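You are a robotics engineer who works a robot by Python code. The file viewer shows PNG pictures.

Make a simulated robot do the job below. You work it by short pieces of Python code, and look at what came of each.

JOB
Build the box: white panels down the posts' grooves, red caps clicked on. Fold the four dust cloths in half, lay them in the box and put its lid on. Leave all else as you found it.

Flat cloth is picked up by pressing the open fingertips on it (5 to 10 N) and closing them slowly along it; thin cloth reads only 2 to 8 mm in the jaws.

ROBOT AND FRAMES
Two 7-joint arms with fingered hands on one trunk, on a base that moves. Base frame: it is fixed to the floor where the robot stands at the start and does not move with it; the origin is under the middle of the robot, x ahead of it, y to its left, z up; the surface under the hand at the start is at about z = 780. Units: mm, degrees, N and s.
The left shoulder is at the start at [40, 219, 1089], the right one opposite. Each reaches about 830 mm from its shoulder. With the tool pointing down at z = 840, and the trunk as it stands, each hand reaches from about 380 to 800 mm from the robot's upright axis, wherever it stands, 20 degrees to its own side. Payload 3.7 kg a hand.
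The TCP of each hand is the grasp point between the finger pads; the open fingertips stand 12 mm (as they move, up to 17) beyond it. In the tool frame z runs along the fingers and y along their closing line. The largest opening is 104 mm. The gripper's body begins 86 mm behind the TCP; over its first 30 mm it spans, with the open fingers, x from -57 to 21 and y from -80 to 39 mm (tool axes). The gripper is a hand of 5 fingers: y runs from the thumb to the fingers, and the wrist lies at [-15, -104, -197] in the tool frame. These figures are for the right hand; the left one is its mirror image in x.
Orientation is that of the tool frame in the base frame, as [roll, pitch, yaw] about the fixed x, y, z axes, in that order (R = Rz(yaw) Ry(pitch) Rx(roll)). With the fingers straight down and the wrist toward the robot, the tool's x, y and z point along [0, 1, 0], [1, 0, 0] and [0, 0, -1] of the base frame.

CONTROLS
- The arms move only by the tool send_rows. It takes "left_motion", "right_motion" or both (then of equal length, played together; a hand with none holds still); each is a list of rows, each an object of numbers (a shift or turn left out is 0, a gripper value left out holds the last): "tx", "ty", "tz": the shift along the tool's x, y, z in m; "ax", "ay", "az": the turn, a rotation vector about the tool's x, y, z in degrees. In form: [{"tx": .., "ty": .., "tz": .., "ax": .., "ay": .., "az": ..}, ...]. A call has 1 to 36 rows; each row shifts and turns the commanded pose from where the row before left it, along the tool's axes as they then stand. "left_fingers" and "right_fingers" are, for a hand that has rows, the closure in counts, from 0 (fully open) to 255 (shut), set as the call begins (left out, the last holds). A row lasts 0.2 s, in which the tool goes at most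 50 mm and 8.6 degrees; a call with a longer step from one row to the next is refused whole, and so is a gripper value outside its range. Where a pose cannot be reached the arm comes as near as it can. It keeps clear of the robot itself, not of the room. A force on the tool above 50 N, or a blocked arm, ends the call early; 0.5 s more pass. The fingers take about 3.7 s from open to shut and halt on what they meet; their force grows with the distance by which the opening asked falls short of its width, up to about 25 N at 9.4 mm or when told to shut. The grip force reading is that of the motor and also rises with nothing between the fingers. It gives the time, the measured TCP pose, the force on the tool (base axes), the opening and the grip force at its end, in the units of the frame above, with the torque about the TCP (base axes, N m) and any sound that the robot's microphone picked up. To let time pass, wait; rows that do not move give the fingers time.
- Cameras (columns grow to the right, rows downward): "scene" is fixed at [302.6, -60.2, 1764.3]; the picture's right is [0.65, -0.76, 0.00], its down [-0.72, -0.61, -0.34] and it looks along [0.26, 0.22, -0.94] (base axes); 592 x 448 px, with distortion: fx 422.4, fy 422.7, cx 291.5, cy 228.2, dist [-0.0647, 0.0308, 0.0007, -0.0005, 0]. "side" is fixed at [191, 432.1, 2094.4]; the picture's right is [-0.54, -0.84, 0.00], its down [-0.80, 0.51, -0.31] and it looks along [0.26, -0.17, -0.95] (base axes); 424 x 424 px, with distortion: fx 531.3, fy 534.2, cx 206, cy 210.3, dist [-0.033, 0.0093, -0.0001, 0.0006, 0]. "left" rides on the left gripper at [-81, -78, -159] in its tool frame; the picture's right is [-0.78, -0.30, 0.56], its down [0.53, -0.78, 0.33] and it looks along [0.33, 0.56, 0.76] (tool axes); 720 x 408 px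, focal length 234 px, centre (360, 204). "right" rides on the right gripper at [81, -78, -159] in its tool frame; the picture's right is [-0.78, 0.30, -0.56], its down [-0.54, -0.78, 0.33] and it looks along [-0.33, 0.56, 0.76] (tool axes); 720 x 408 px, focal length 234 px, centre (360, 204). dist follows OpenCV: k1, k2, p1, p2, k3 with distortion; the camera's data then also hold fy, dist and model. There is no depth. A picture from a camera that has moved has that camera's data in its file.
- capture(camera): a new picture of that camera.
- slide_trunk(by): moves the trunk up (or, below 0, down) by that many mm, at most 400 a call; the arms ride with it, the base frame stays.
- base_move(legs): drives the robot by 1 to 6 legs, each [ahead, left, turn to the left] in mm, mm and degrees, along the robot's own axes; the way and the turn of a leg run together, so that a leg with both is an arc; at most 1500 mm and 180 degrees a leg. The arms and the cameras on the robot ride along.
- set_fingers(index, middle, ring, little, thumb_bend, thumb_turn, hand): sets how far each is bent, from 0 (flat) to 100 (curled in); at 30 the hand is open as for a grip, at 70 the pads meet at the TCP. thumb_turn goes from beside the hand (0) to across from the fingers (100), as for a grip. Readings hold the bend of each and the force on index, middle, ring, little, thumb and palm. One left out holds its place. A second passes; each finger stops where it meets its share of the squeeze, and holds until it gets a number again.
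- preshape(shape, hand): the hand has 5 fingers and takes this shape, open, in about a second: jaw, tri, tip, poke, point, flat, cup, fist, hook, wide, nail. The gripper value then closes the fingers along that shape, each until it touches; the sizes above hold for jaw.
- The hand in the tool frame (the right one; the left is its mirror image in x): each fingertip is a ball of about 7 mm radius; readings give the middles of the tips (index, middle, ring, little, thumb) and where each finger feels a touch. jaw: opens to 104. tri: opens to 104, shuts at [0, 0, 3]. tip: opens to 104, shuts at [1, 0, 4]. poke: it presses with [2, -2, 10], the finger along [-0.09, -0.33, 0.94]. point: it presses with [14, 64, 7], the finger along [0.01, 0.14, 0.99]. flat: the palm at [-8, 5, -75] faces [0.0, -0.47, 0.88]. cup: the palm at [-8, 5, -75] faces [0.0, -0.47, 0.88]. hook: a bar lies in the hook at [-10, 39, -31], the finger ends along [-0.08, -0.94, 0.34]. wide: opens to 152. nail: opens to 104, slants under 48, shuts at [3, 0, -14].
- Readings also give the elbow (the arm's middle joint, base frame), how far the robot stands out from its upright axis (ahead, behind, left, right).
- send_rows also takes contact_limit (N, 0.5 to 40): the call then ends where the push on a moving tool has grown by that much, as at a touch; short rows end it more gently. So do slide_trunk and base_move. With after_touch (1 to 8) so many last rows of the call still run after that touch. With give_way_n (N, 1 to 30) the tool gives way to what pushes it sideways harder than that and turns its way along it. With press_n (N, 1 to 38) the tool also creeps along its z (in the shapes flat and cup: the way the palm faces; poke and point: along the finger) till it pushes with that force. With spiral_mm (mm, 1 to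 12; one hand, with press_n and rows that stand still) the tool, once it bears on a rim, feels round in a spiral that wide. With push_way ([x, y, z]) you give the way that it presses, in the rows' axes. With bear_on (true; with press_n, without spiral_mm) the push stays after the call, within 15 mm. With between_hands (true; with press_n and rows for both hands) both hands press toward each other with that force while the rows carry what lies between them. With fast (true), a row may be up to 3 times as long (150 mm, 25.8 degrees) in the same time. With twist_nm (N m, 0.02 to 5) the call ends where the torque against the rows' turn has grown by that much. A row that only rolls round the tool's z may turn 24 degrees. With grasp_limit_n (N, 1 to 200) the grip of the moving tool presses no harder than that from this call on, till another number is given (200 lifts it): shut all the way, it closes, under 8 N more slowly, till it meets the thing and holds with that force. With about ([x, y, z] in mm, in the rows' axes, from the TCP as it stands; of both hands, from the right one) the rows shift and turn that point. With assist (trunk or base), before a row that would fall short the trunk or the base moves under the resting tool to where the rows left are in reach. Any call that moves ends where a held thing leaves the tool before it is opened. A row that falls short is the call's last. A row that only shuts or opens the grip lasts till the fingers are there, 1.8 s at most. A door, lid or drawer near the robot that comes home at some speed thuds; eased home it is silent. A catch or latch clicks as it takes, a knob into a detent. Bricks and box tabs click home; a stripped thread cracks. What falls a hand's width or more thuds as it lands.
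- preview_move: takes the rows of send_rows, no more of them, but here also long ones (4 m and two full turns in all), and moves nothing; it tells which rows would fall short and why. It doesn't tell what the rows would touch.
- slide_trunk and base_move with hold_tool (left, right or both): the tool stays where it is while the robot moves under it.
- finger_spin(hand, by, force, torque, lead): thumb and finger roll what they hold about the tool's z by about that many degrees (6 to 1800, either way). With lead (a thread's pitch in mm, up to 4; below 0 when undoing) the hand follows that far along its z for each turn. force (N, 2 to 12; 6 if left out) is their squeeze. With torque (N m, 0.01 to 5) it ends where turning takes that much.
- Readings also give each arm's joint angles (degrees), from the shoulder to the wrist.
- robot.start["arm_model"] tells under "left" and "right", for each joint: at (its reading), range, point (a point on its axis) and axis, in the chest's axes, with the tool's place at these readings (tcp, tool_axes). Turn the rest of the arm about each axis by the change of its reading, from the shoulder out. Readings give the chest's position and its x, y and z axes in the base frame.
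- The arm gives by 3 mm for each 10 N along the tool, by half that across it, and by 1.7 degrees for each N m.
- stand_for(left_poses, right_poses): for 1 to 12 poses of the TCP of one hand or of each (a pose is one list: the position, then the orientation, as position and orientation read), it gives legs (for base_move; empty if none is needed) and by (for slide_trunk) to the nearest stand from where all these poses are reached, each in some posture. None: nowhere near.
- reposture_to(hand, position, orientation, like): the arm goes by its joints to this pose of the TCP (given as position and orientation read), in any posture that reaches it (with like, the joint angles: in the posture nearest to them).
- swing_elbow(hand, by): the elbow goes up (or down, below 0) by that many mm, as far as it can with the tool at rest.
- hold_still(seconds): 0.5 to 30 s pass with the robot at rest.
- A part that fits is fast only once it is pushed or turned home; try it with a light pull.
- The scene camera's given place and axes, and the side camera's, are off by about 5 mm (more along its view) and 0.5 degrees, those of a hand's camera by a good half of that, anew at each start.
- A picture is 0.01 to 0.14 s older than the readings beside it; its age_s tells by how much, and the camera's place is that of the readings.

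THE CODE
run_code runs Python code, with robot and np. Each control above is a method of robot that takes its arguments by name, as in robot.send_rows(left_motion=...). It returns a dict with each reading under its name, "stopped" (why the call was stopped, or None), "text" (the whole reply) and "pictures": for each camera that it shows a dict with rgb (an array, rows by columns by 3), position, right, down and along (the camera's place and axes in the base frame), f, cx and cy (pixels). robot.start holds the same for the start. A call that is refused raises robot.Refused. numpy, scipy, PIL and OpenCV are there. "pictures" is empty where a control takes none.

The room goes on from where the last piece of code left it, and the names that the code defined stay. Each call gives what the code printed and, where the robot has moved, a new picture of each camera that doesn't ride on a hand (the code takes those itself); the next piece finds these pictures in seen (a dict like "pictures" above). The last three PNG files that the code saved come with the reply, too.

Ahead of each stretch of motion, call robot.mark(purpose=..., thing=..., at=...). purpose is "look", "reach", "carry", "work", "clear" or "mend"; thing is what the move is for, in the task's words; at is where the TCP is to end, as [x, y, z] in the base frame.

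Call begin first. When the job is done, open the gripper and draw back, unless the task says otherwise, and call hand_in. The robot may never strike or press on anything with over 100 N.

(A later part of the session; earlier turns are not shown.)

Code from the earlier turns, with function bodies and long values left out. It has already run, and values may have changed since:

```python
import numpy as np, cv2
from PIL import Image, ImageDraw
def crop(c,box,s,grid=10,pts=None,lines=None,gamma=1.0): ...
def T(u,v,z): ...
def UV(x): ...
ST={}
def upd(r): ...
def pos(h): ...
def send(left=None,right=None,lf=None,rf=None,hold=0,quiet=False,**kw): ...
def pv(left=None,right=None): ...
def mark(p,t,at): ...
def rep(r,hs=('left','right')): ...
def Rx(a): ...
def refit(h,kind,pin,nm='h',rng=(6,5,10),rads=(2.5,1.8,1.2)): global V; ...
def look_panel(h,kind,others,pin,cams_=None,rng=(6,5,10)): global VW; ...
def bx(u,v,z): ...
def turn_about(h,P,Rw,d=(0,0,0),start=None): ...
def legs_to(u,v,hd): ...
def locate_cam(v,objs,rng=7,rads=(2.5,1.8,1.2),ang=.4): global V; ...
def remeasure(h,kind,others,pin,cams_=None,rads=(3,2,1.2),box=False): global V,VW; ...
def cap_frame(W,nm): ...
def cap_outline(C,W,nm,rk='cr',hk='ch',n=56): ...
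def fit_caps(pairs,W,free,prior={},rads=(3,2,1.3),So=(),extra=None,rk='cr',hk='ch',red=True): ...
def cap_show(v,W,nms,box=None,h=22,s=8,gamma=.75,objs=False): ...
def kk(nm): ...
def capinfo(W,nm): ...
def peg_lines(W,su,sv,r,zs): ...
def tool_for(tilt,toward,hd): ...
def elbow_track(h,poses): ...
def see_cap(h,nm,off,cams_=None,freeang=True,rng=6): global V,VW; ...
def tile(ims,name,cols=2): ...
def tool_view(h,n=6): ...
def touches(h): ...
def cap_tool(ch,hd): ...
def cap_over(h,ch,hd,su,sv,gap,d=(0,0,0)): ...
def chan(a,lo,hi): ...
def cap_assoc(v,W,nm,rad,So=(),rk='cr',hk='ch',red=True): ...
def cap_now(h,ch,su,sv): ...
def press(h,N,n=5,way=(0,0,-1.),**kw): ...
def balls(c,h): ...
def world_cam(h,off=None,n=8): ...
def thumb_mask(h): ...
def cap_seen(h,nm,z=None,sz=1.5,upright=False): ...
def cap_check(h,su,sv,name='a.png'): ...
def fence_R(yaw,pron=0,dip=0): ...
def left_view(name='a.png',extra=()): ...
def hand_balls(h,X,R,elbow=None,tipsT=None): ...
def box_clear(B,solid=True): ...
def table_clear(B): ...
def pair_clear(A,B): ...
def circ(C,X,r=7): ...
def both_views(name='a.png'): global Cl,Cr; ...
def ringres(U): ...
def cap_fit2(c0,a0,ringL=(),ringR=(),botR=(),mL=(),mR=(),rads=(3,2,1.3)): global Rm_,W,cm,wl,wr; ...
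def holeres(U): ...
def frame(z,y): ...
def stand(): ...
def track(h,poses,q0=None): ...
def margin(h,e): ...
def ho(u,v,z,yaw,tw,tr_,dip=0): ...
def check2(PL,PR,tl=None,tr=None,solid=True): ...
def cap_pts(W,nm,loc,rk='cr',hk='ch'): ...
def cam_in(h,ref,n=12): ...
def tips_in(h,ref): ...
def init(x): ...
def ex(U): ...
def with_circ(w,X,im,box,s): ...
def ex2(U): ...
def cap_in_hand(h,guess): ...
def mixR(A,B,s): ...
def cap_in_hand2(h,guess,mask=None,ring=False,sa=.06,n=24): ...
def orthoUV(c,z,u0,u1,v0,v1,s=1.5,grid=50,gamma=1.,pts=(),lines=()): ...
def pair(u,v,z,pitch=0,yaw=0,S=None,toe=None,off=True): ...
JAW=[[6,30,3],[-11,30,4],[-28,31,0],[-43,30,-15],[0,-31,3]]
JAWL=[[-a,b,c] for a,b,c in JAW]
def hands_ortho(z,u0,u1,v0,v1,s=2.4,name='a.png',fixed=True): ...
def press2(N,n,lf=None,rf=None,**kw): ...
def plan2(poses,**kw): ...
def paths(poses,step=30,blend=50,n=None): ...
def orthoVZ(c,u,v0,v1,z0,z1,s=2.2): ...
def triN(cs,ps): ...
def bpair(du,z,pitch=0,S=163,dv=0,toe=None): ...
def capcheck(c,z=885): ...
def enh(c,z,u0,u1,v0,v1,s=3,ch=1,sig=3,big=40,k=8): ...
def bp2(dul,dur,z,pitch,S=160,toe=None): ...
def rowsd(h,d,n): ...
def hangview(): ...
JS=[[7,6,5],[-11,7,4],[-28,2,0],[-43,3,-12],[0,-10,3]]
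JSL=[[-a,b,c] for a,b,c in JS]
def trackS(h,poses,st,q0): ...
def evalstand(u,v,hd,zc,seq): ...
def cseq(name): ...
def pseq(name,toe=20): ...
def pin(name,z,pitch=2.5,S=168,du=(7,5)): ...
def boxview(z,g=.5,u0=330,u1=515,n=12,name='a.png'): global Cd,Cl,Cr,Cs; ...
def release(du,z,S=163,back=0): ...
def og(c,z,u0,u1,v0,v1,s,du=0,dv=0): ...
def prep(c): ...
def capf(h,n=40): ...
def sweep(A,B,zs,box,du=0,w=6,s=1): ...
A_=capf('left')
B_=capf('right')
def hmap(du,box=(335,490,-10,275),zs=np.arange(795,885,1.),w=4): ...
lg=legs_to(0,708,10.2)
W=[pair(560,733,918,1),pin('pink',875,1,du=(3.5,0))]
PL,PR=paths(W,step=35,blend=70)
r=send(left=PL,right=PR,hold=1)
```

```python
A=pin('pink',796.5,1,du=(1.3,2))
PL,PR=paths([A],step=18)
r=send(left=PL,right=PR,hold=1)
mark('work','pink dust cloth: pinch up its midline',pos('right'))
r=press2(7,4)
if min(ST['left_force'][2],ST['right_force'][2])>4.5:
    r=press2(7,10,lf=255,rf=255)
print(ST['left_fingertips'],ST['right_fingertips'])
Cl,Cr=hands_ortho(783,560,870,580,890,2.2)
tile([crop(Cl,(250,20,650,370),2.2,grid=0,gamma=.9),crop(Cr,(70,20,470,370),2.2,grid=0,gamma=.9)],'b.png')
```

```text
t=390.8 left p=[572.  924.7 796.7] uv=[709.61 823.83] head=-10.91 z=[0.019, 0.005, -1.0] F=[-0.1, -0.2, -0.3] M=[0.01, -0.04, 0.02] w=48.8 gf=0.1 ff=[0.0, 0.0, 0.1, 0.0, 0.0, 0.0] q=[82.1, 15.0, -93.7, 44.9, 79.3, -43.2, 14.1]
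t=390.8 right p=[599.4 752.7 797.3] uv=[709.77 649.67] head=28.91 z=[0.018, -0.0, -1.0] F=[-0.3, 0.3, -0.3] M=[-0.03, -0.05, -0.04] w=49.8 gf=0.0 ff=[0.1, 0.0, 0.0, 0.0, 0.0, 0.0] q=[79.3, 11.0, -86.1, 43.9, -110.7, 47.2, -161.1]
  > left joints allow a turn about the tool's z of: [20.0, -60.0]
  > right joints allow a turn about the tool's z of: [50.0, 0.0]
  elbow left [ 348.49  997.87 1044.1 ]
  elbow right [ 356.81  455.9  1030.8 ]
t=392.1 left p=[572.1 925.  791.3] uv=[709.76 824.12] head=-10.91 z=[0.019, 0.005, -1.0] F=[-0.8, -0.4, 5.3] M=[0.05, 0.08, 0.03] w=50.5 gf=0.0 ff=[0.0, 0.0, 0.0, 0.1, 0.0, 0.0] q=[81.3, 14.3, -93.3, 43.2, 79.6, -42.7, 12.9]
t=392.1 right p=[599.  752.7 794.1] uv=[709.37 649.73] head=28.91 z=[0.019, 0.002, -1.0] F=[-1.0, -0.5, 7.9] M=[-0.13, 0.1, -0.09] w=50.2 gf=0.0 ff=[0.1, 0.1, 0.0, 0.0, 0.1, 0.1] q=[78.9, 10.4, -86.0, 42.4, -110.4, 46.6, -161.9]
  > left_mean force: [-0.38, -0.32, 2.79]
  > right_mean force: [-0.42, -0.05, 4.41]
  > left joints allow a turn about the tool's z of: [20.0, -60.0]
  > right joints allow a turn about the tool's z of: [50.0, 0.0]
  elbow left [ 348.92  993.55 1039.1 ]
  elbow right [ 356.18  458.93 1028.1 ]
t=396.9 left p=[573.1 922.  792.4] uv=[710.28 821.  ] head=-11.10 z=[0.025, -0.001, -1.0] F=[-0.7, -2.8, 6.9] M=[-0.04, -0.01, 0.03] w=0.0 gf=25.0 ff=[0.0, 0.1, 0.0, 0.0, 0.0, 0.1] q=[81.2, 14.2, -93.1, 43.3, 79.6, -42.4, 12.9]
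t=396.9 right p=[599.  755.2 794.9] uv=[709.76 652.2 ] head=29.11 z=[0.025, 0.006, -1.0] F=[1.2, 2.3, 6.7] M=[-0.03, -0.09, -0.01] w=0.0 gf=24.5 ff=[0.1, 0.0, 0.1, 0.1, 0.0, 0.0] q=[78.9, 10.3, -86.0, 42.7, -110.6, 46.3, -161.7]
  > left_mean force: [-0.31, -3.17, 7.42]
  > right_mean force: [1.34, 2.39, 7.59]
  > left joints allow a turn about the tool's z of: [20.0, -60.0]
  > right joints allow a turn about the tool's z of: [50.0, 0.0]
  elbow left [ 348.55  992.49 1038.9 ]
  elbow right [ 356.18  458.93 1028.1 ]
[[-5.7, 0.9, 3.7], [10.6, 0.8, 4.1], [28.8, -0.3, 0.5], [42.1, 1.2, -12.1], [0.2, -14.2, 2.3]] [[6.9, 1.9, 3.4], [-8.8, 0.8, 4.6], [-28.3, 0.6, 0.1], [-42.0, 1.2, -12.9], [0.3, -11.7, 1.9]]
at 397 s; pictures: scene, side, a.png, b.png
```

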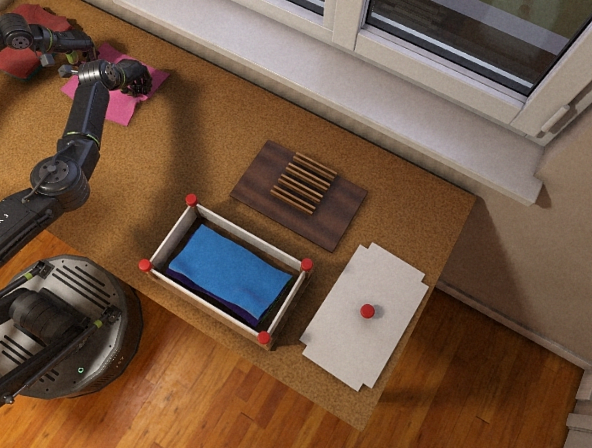

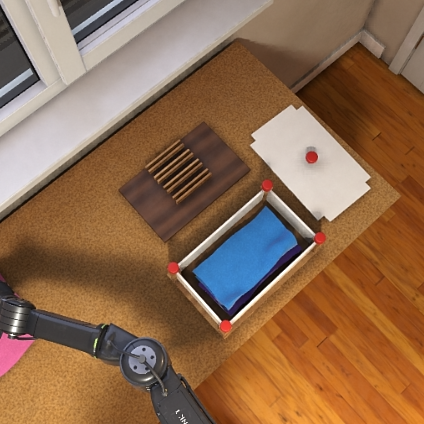

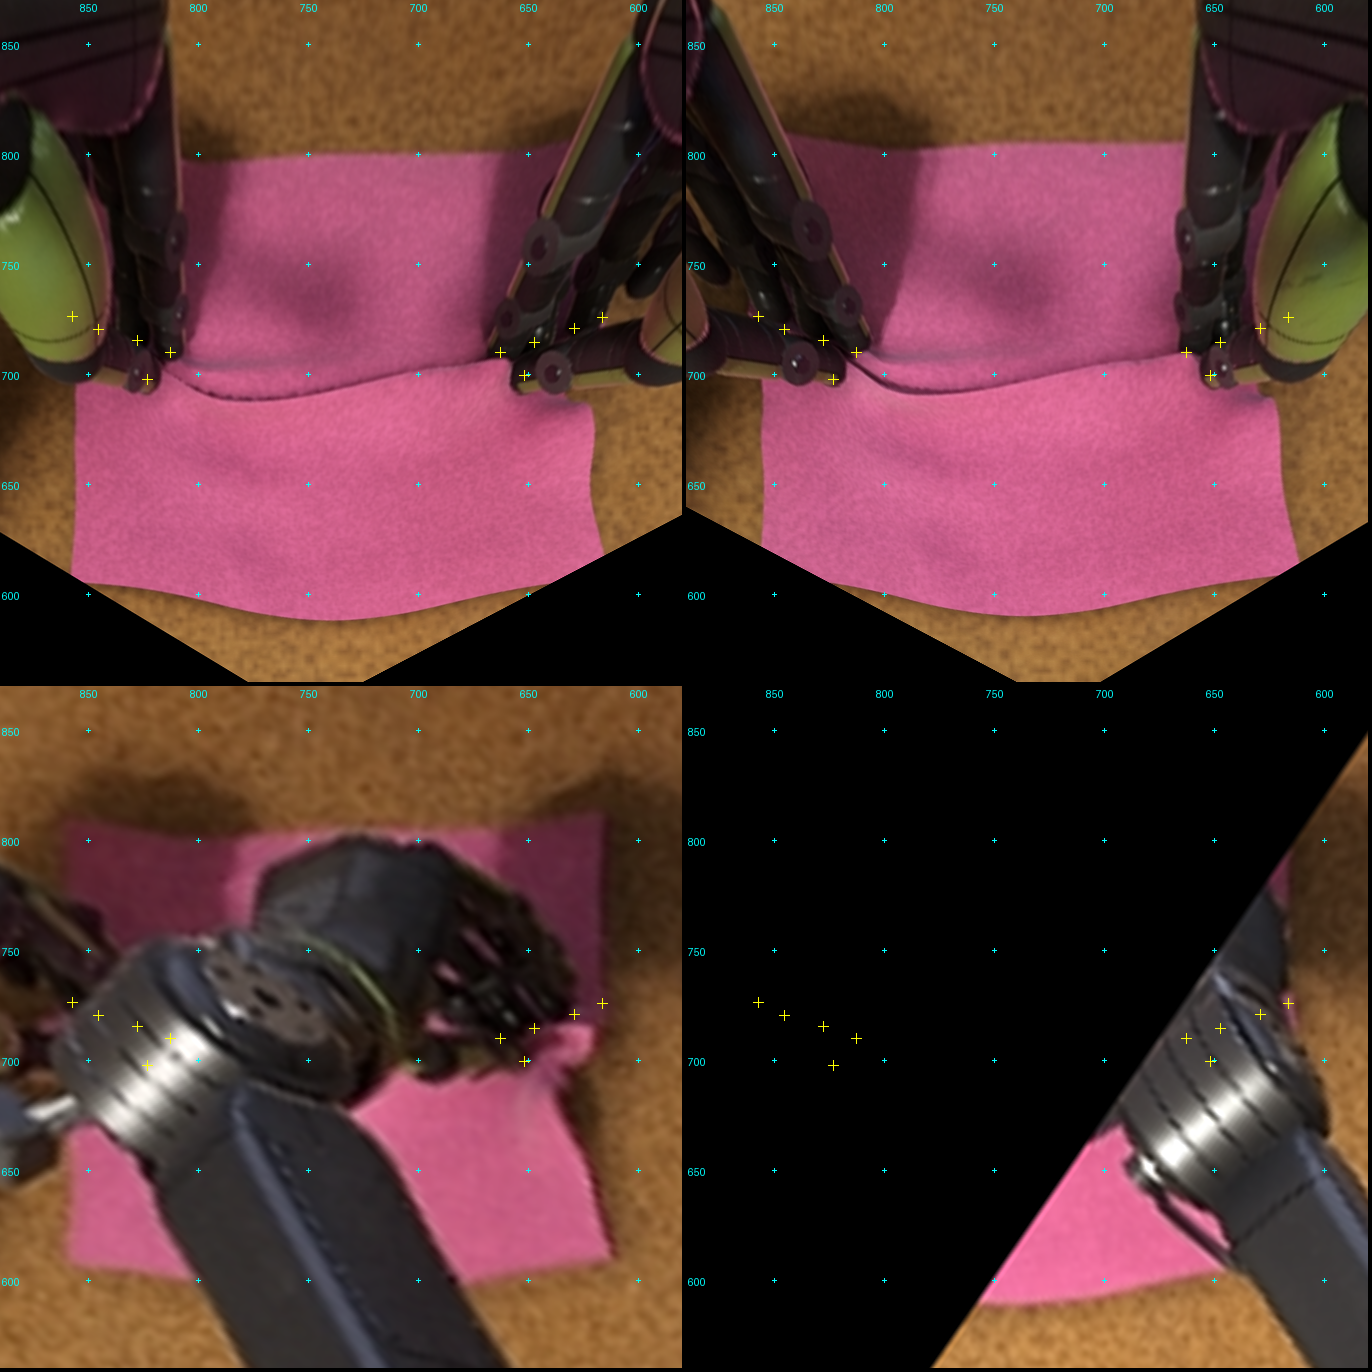

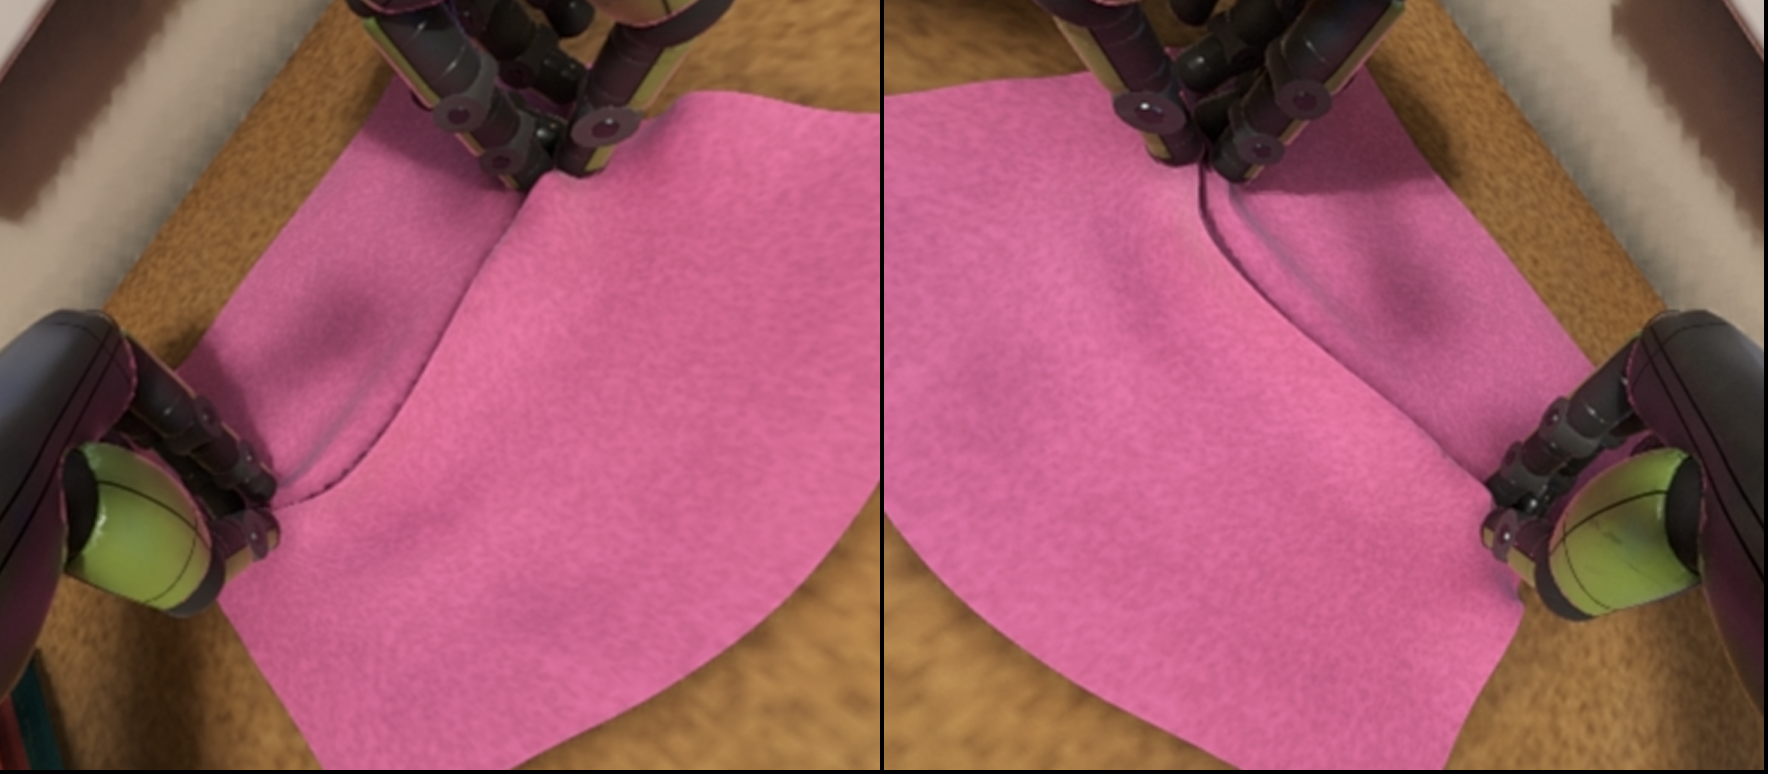

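```python
W=[pair(704,737,865,.5,S=166),pair(660,735,955,0,S=164),pair(425,726,1035,0,S=163,yaw=.5)]
mark('work','pink dust cloth: fold it in half by lifting its midline',W[-1][1][0])
PL,PR=paths(W,step=28,blend=60)
check2(PL,PR,JSL,JS); pv(PL,PR)
r=send(left=PL,right=PR,hold=1)
Cl=world_cam('left');Cr=world_cam('right')
tile([crop(Cl,(290,0,600,350),2.2,grid=20,gamma=1),crop(Cr,(120,0,430,350),2.2,grid=20,gamma=1)],'b.png')
```

```text
rows: boxL boxR tabL tabR pair errL errR elbL elbR
[[ 462  466  473  479  485  492  499  504  507  509  506  505  504  506  508  510  511]
 [ 159  162  167  171  175  179  181  183  183  184  186  190  194  199  205  211  214]
 [  13   35   62   88  112  136  156  172  182  191  200  208  217  226  234  241  245]
 [  16   37   64   89  114  137  157  173  183  192  201  209  218  227  235  242  246]
 [  18   19   19   19   19   19   18   18   18   18   17   17   17   17   17   17   17]
 [   0    0    0    0    0    0    0    0    0    0    0    0    0    0    0    0    0]
 [   0    0    0    0    0    0    0    0    0    0    0    0    0    0    0    0    0]
 [1044 1056 1071 1085 1099 1112 1124 1134 1142 1148 1154 1160 1166 1172 1178 1184 1187]
 [1033 1044 1057 1070 1082 1094 1105 1113 1118 1123 1128 1133 1139 1145 1152 1157 1160]]
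[ 257.11 1140.01 1186.72    0.    113.88   44.59  -87.05  122.16   83.2   -78.26   60.76] [ 296.33  308.84 1160.21    0.    105.35   39.1   -76.98  120.85 -100.93   86.44 -116.93]
every row is in reach
STOPPED: stopped in row 4 (left hand): the held thing left the tool; the commanded pose is now the measured one
t=398.0 left p=[560.5 924.1 860.6] uv=[698.16 825.04] head=-10.90 z=[0.008, 0.006, -1.0] F=[-0.2, -0.1, -0.6] M=[-0.01, -0.07, 0.0] w=0.0 gf=25.2 ff=[0.1, 0.1, 0.0, 0.0, 0.0, 0.0] q=[87.7, 18.9, -91.3, 53.2, 78.3, -50.9, 17.7]
t=398.0 right p=[588.3 750.  862.3] uv=[698.38 648.74] head=29.10 z=[0.006, -0.007, -1.0] F=[-0.3, 0.4, -0.4] M=[-0.02, -0.05, -0.04] w=0.0 gf=25.4 ff=[0.1, 0.0, 0.0, 0.0, 0.0, 0.0] q=[85.4, 14.6, -85.4, 51.8, -109.2, 54.8, -158.1]
  > left joints allow a turn about the tool's z of: [30.0, -70.0]
  > right joints allow a turn about the tool's z of: [60.0, 0.0]
  > stopped in row 4 (left hand): the held thing left the tool; the commanded pose is now the measured one
  elbow left [ 345.68 1018.46 1075.  ]
  elbow right [ 357.56  436.34 1063.8 ]
at 398 s; pictures: scene, side, b.png
```

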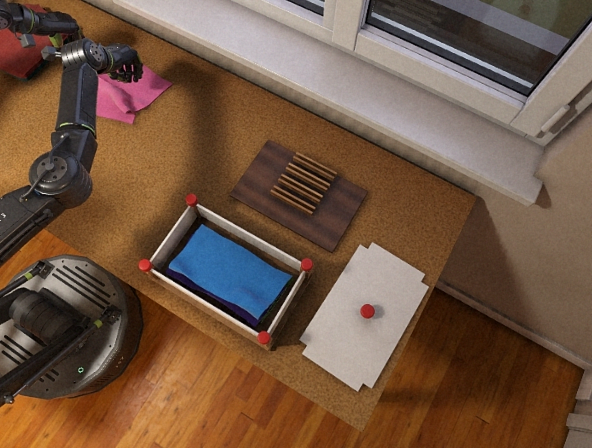

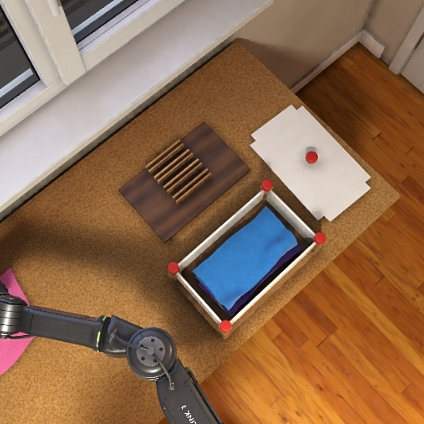

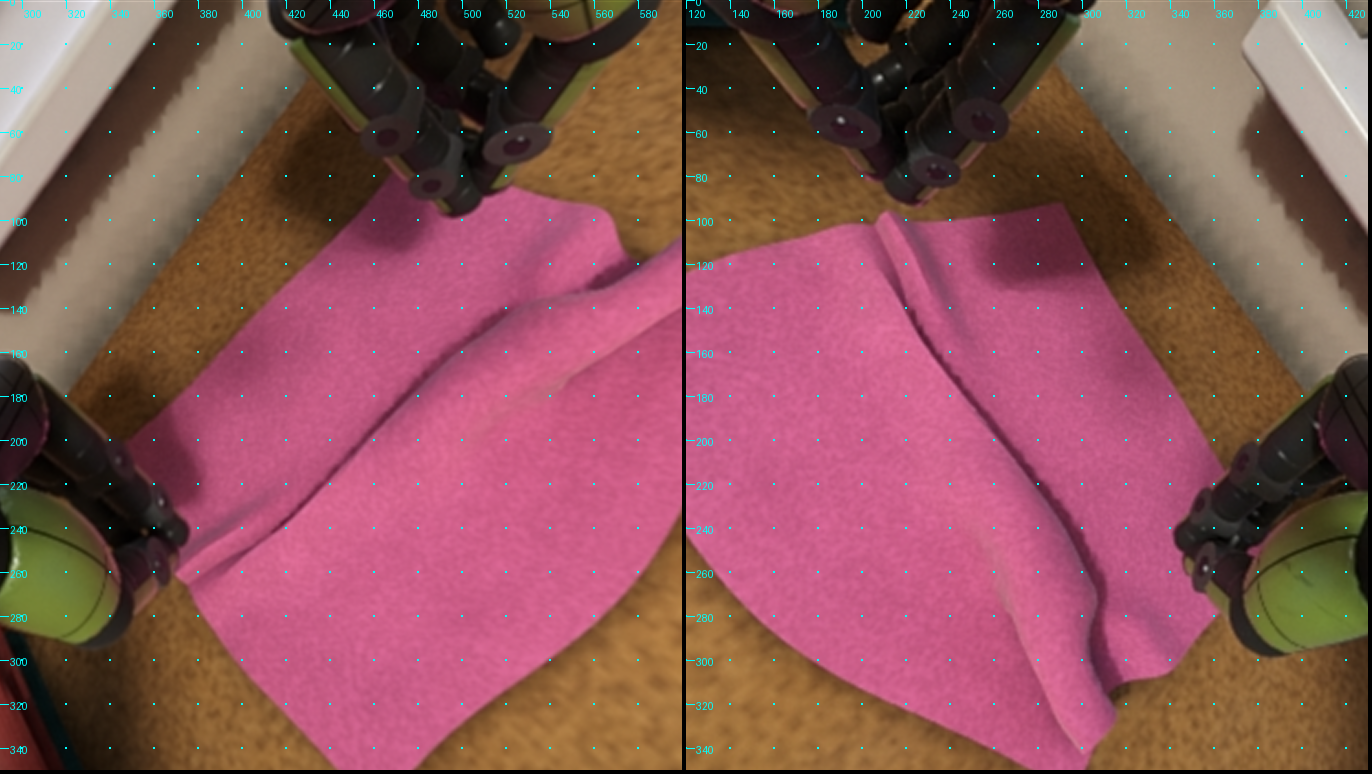

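```python
Cl,Cr=hands_ortho(783,560,870,570,890,2.4)
A_=capf('left',24);B_=capf('right',24);box=(590,830,590,880);zs=np.arange(772,830,1.)
best=[(sweep(A_,B_,zs[::3],box,du).max(0)[20:200,40:250].mean(),du) for du in np.arange(0,7,1.)];print(np.round(best,2).T)
du=max(best)[1];S3=sweep(A_,B_,zs,box,du,w=3.5);Hm=zs[S3.argmax(0)];Q=S3.max(0)
vs=list(range(855,605,-15))
print('    ',' '.join('%4d'%v for v in vs))
for u in range(770,630,-6): print('%4d'%u,' '.join(('%4d'%Hm[box[1]-u,box[3]-v] if Q[box[1]-u,box[3]-v]>.55 else '   .') for v in vs))
```

```text
[[0.25 0.41 0.67 0.76 0.63 0.47 0.38]
 [0.   1.   2.   3.   4.   5.   6.  ]]
      855  840  825  810  795  780  765  750  735  720  705  690  675  660  645  630  615
 770    .  774    .  778  776  778  777  777  775  776  776  776  776  774    .    .    .
 764    .  778  810  778  778  777  777  777  776  776  776  776  776  773    .    .    .
 758    .  783  810  779  778  778  777  777  776  776  776  776  775  773    .    .    .
 752  785    .    .  784  777  778  777  777  777  777  776  775  775  774    .    .    .
 746    .    .  772  777  778  778  777  777  777  777  777  775  775  774    .    .    .
 740    .  795  776  779  779  778  777  777  777  777  776  775  775  774    .    .    .
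 734    .    .  772  779  778  778  777  777  777  777  776  775  775  774    .    .    .
 728    .  772  779  780  779  778  777  777  777  777  776  775  775  774  772    .    .
 722    .  779  785  784  779  779  778  777  776  777  776  775  775  775  774  772  804
 716    .  780  788  788  783  780  778  777  777  776  776  776  775  775  774  774  773
 710    .  785  784  788  785  780  779  777  777  776  776  775  776  775  774  774  774
 704  786  790  784  786  787  780  779  772  778  777  777  777  777  773  774  774  773
 698  785  790  788  786  788  783  781  773  785  786  783  782  781  778  775  776  774
 692  783  786  788  789  790  788  788  786  792  790  797  789  785  785  777  778  779
 686  782  783  784  788  789  789  789  790  805  802  799  798  790  788  778  799  780
 680  782  783  782  783  784  784  786  789  814  796  799  801  797  791  780  776  779
 674  782  783  781  781  781  781  783  786  792  795  798  802  803    .  782  781  774
 668  782  783  781  780  780  780  780  784  790  793  797  802  804    .    .  787  775
 662  782  783  780  780  779  779  779  781  787  788  794  802  805    .    .  790    .
 656  783  782  780  779  780  779  779  779  780  781    .    .    .    .  803    .    .
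 650  783  782  780  780  780  779  778  779  779  778  778    .  803    .  807  806    .
 644  782  782  781  779  779  779  778  779  778  777  776  777  803  804  819    .    .
 638  781  782  780  779  780  779  779  778  778  778  777  778  809  810  806    .  803
 632  780  782  780  780  780  780  779  778  778  778  777  778    .  812  810    .  803
at 398 s; pictures: a.png
```

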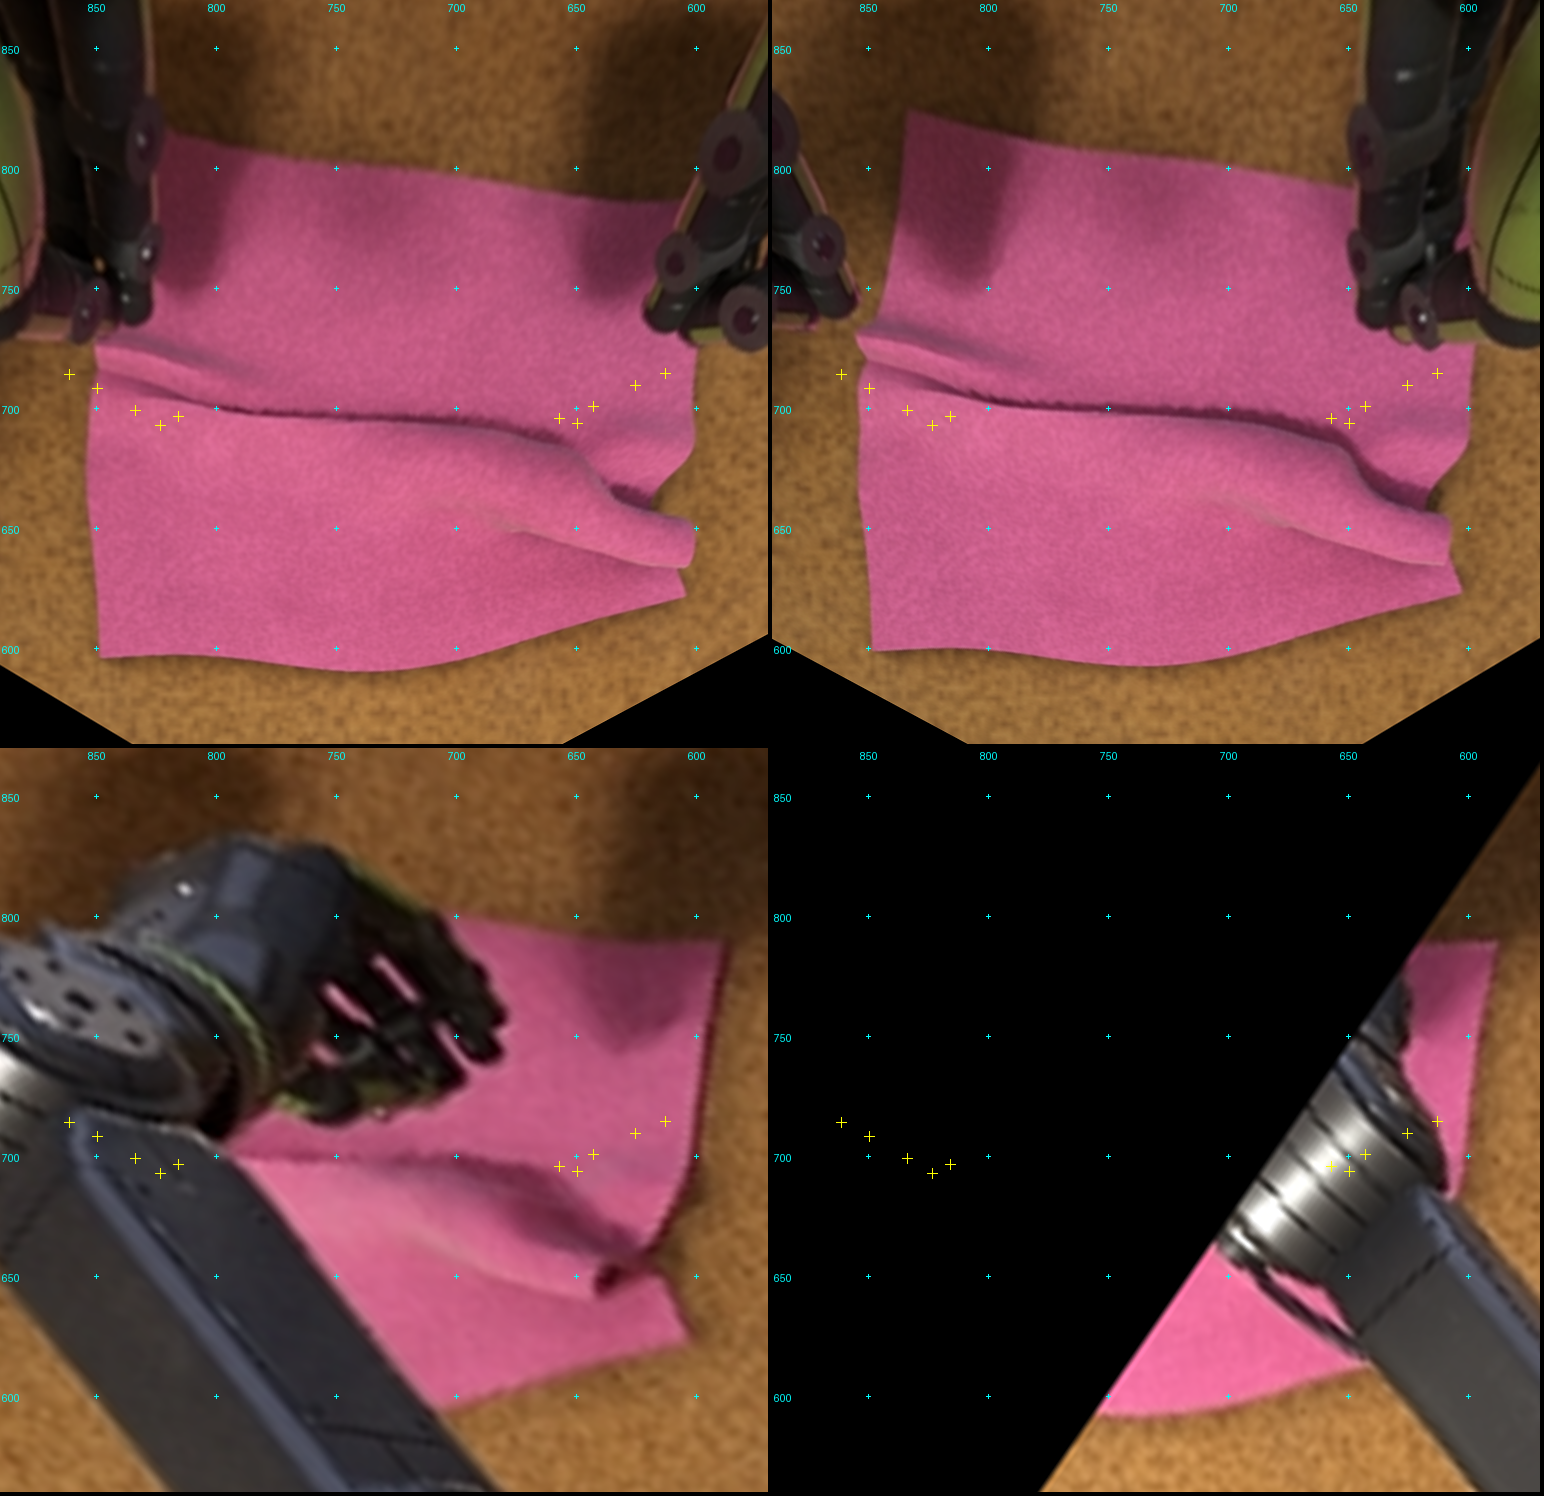

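```python
def p2(ul,ur,vc,z,pitch=0,S=164): return [pair(ul,vc,z,pitch,S=S)[0],pair(ur,vc,z,pitch,S=S)[1]]
W=[p2(622,620,748,850),p2(619,619,748,797)]
mark('mend','pink dust cloth: smooth it flat',p2(567,541,748,794)[1][0])
PL,PR=paths(W,step=22,blend=35)
check2(PL,PR,JSL,JS)
r=send(left=PL,right=PR,hold=1)
r=press2(3.5,4)
Cl,Cr=hands_ortho(783,560,870,570,890,2.2)
```

```text
rows: boxL boxR tabL tabR pair errL errR elbL elbR
[[ 475  475  474  474  472  468  466  464]
 [ 162  154  145  138  130  121  115  112]
 [  70   68   65   61   49   30   15    7]
 [  71   69   66   63   50   31   16    8]
 [  22   21   20   19   18   18   18   18]
 [   0    0    0    0    0    0    0    0]
 [   0    0    0    0    0    0    0    0]
 [1074 1076 1077 1077 1073 1064 1057 1053]
 [1062 1062 1061 1060 1055 1045 1037 1034]]
[ 318.63 1082.24 1053.27    0.     83.23   31.61  -97.04   79.53   63.7   -47.19   38.75] [ 342.81  386.9  1033.56    0.     79.63   23.47  -91.1    77.15 -123.37   54.02 -135.33]
t=401.0 left p=[481.2 919.3 796.2] uv=[619.09 832.71] head=-10.90 z=[0.003, -0.001, -1.0] F=[0.1, -0.1, -0.1] M=[0.02, 0.01, 0.02] w=0.0 gf=2.9 ff=[0.0, 0.0, 0.1, 0.0, 0.0, 0.0] q=[83.7, 31.8, -96.7, 80.3, 63.2, -47.8, 39.4]
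t=401.0 right p=[507.8 751.6 797.2] uv=[619.12 662.91] head=29.10 z=[0.001, -0.002, -1.0] F=[-0.3, 0.2, -0.1] M=[-0.03, -0.06, -0.04] w=0.0 gf=25.2 ff=[0.1, 0.1, 0.0, 0.1, 0.0, 0.1] q=[80.2, 24.0, -90.8, 77.9, -123.2, 54.5, -135.5]
  > left joints allow a turn about the tool's z of: [70.0, -110.0]
  > right joints allow a turn about the tool's z of: [100.0, -20.0]
  elbow left [ 316.53 1085.04 1051.  ]
  elbow right [ 341.48  385.32 1033.2 ]
t=402.3 left p=[481.  919.4 791.8] uv=[618.9  832.84] head=-10.90 z=[0.005, -0.001, -1.0] F=[0.0, -1.3, 1.8] M=[0.0, -0.06, 0.03] w=0.0 gf=25.4 ff=[0.1, 0.1, 0.0, 0.0, 0.1, 0.0] q=[83.1, 31.7, -96.7, 80.0, 62.7, -47.3, 39.5]
t=402.3 right p=[508.5 752.  794.8] uv=[619.88 663.19] head=29.20 z=[0.002, -0.001, -1.0] F=[-0.5, 0.0, 3.0] M=[-0.04, -0.05, -0.03] w=0.0 gf=24.9 ff=[0.0, 0.0, 0.0, 0.1, 0.1, 0.0] q=[79.9, 23.7, -90.9, 77.3, -123.3, 54.0, -135.6]
  > left_mean force: [-0.01, -0.32, 0.77]
  > right_mean force: [-0.35, -0.33, 1.92]
  > left joints allow a turn about the tool's z of: [70.0, -110.0]
  > right joints allow a turn about the tool's z of: [90.0, -20.0]
  elbow left [ 316.56 1083.92 1048.  ]
  elbow right [ 341.8  387.3 1031. ]
at 402 s; pictures: scene, side, a.png
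```

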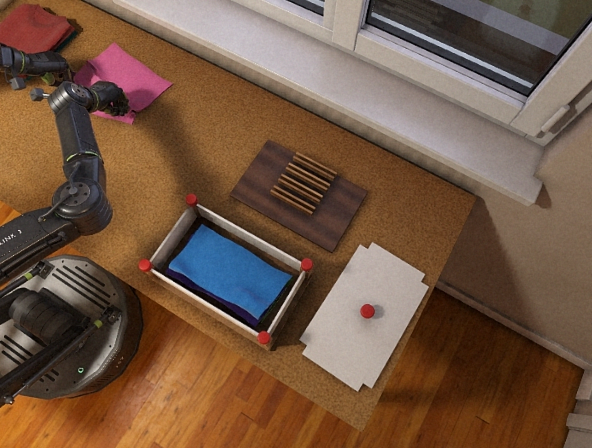

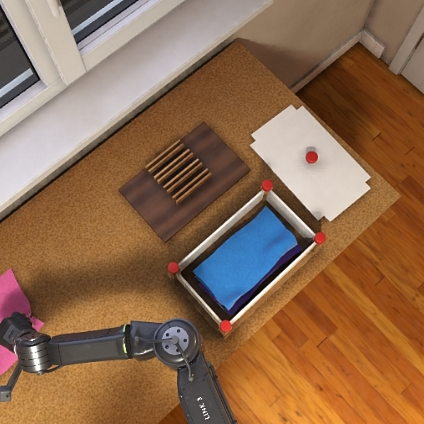

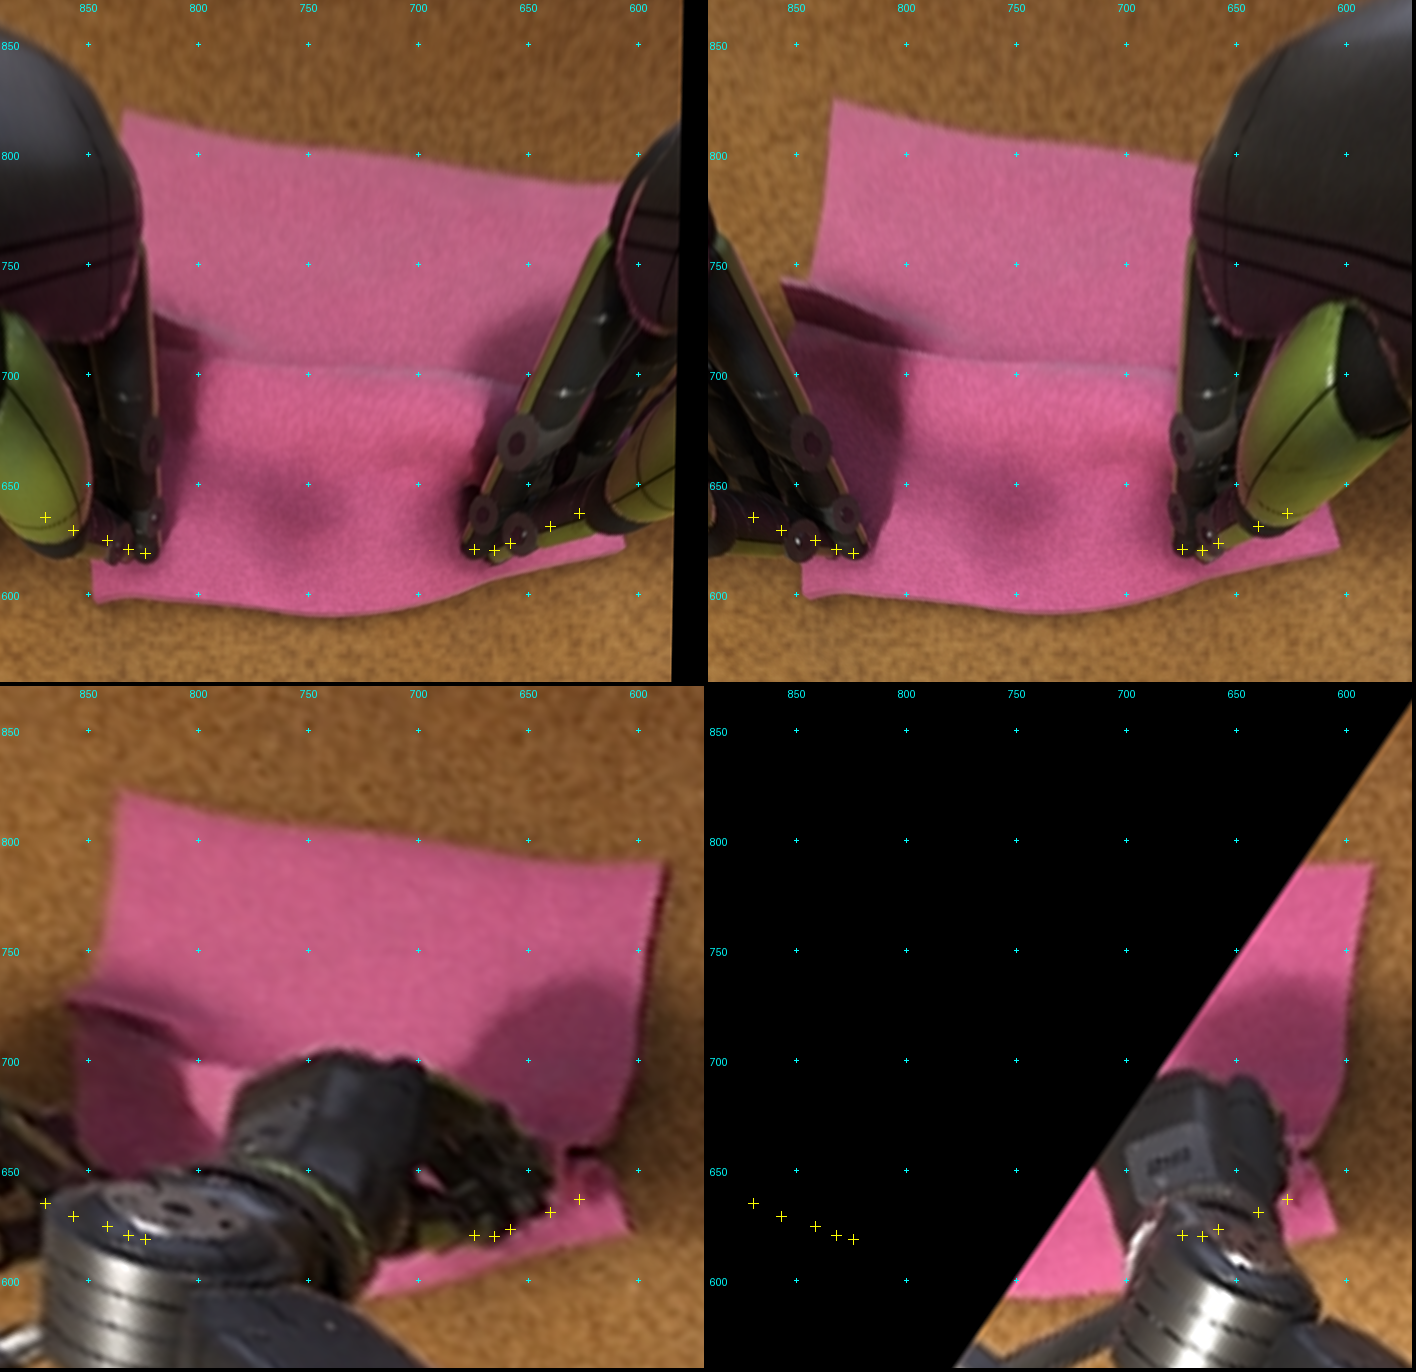

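```python
r=upd(robot.send_rows(left_motion=rowsd('left',T(-66,0,0),9),right_motion=rowsd('right',T(-82,-2,0),9),press_n=3));rep(r)
Cl,Cr=hands_ortho(783,510,830,570,890,2.2)
```

```text
t=404.6 left p=[416.  909.4 792.4] uv=[553.14 833.13] head=-10.90 z=[0.0, 0.002, -1.0] F=[1.8, 0.2, 2.7] M=[0.01, -0.09, 0.02] w=0.0 gf=25.0 ff=[0.0, 0.0, 0.0, 0.0, 0.0, 0.0] q=[82.1, 39.2, -96.4, 98.1, 53.5, -53.1, 51.4]
t=404.6 right p=[428.8 738.6 794.2] uv=[539.06 662.43] head=29.20 z=[0.006, -0.0, -1.0] F=[2.3, 1.0, 4.1] M=[-0.05, -0.07, -0.03] w=0.0 gf=25.1 ff=[0.0, 0.1, 0.0, 0.0, 0.1, 0.1] q=[78.7, 31.6, -92.1, 99.7, -132.7, 61.5, -120.7]
  > left joints allow a turn about the tool's z of: [120.0, -150.0]
  > right joints allow a turn about the tool's z of: [150.0, -30.0]
  elbow left [ 293.64 1118.84 1046.1 ]
  elbow right [ 323.23  346.81 1027.9 ]
at 405 s; pictures: scene, side, a.png
```

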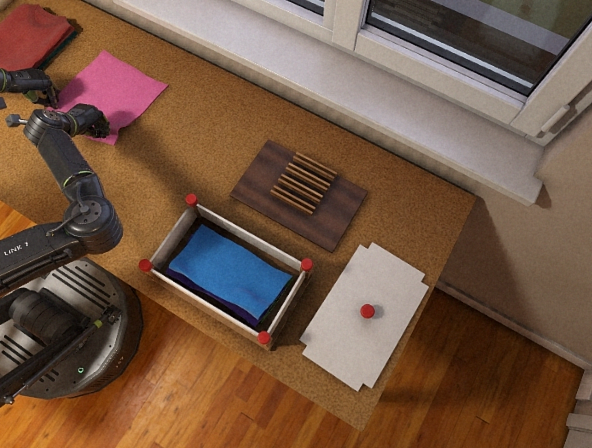

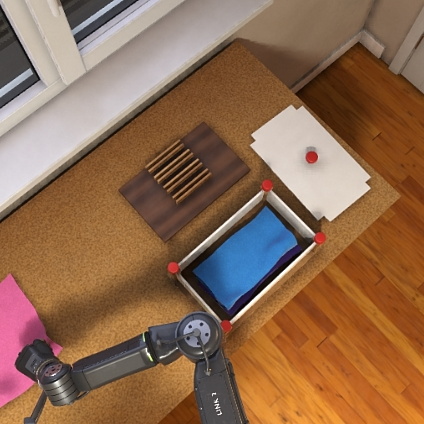

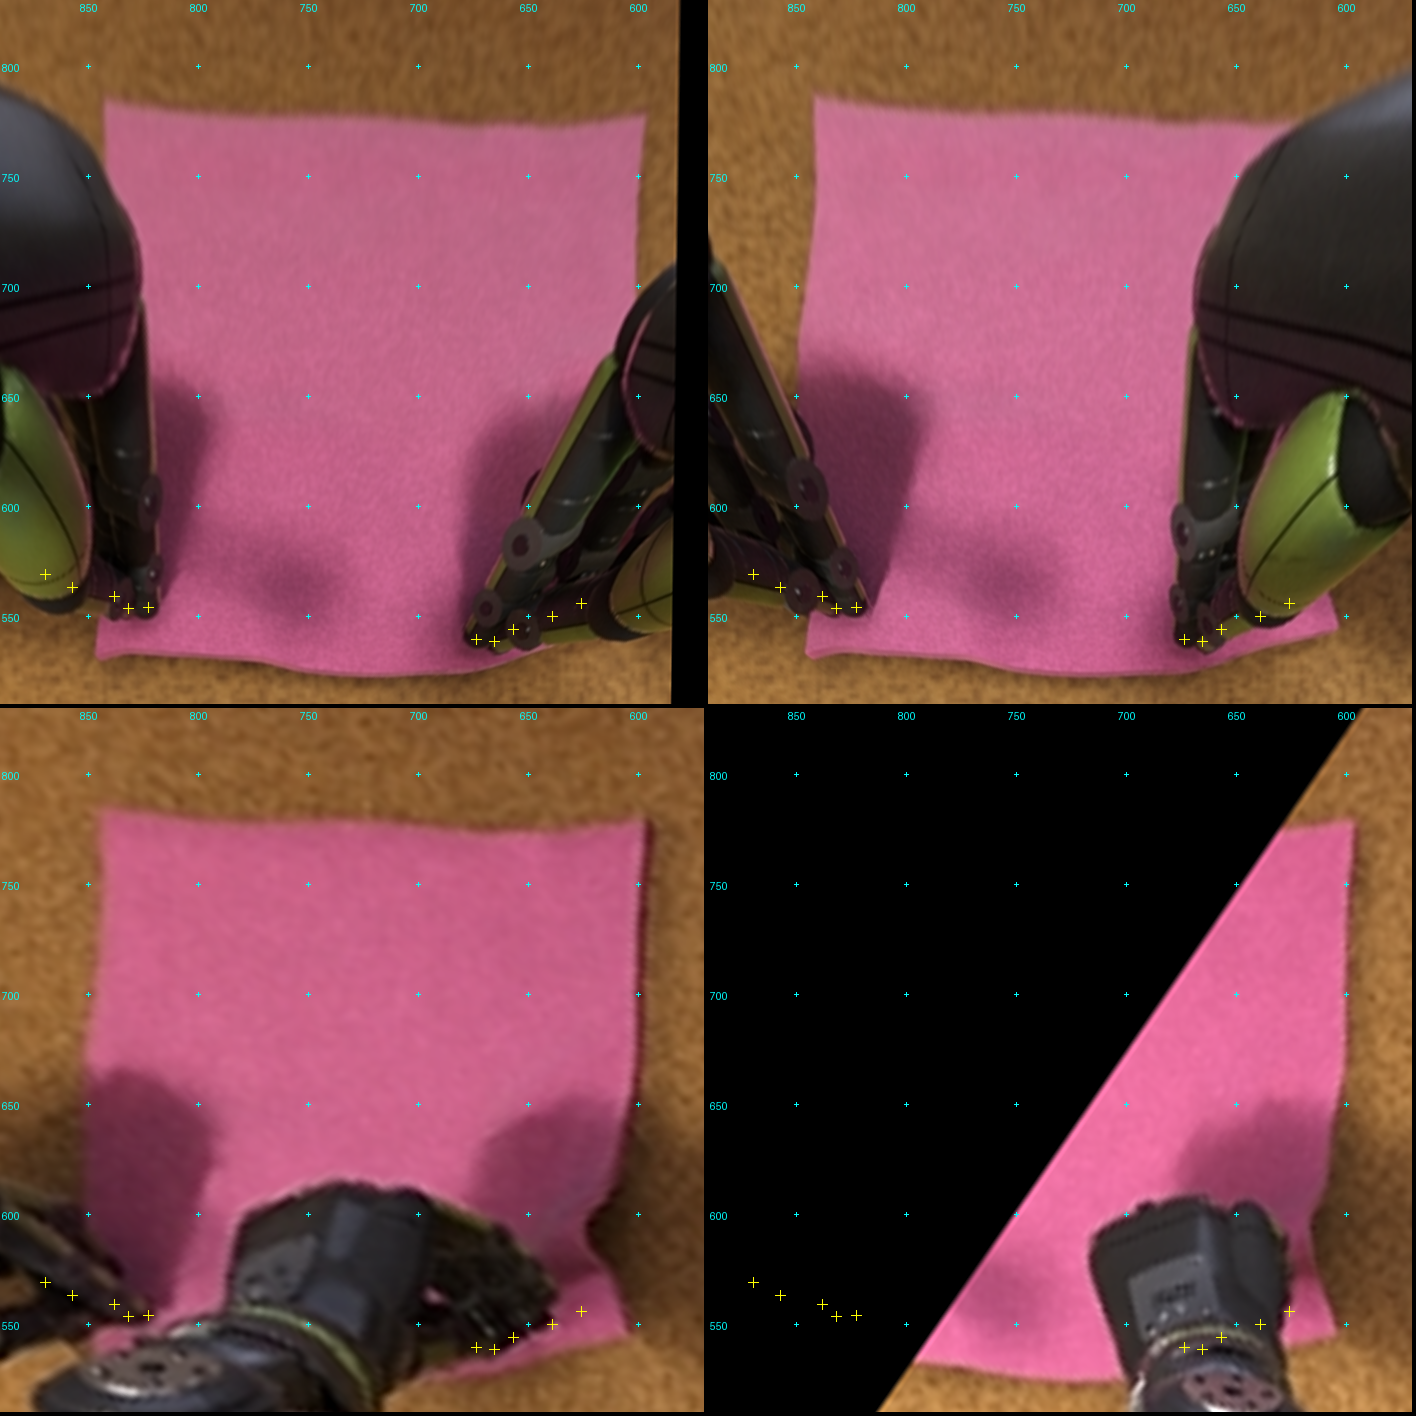

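```python
W=[p2(560,548,746,825,0,166),p2(657.5,652.5,724,830,1,168)]
mark('reach','pink dust cloth',p2(657.5,652.5,724,793,1,168)[1][0])
PL,PR=paths(W,step=16,blend=20)
r=send(left=PL[:2],right=PR[:2])
PL,PR=paths(W,step=18,blend=20)
r=send(left=PL,right=PR,lf=134,rf=134,hold=1)
Cl,Cr=hands_ortho(783,510,830,570,890,2.2)
```

```text
t=405.4 left p=[418.2 908.8 806.3] uv=[555.22 832.19] head=-10.90 z=[-0.003, 0.001, -1.0] F=[-0.2, -0.1, -0.6] M=[0.0, -0.07, 0.01] w=0.0 gf=24.2 ff=[0.0, 0.0, 0.1, 0.1, 0.0, 0.0] q=[83.5, 39.2, -95.6, 98.2, 55.6, -54.4, 50.2]
t=405.4 right p=[432.  736.6 808.7] uv=[541.91 659.95] head=29.20 z=[-0.001, -0.002, -1.0] F=[-0.3, 0.3, 0.1] M=[-0.04, -0.03, -0.04] w=0.0 gf=25.7 ff=[0.0, 0.0, 0.0, 0.0, 0.0, 0.1] q=[80.4, 31.9, -91.4, 99.6, -130.0, 62.4, -122.3]
  > left joints allow a turn about the tool's z of: [120.0, -150.0]
  > right joints allow a turn about the tool's z of: [140.0, -30.0]
  elbow left [ 294.6  1118.49 1052.9 ]
  elbow right [ 324.16  345.65 1036.9 ]
t=407.8 left p=[522.6 903.5 830.4] uv=[657.5  810.62] head=-11.00 z=[0.016, 0.002, -1.0] F=[-0.2, 0.0, -0.5] M=[-0.03, -0.06, 0.0] w=48.8 gf=0.0 ff=[0.0, 0.0, 0.1, 0.1, 0.1, 0.0] q=[85.0, 24.5, -92.7, 69.0, 68.0, -50.0, 31.9]
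t=407.8 right p=[544.7 730.5 830.4] uv=[652.27 636.3 ] head=28.70 z=[0.016, 0.007, -1.0] F=[-0.6, 0.2, -0.4] M=[-0.01, -0.1, -0.05] w=49.5 gf=0.1 ff=[0.0, 0.0, 0.0, 0.1, 0.1, 0.1] q=[82.7, 24.5, -88.9, 71.6, -117.2, 53.4, -144.0]
  > left joints allow a turn about the tool's z of: [50.0, -90.0]
  > right joints allow a turn about the tool's z of: [90.0, -10.0]
  elbow left [ 335.24 1048.46 1061.1 ]
  elbow right [ 342.06  383.21 1050.1 ]
at 408 s; pictures: scene, side, a.png
```

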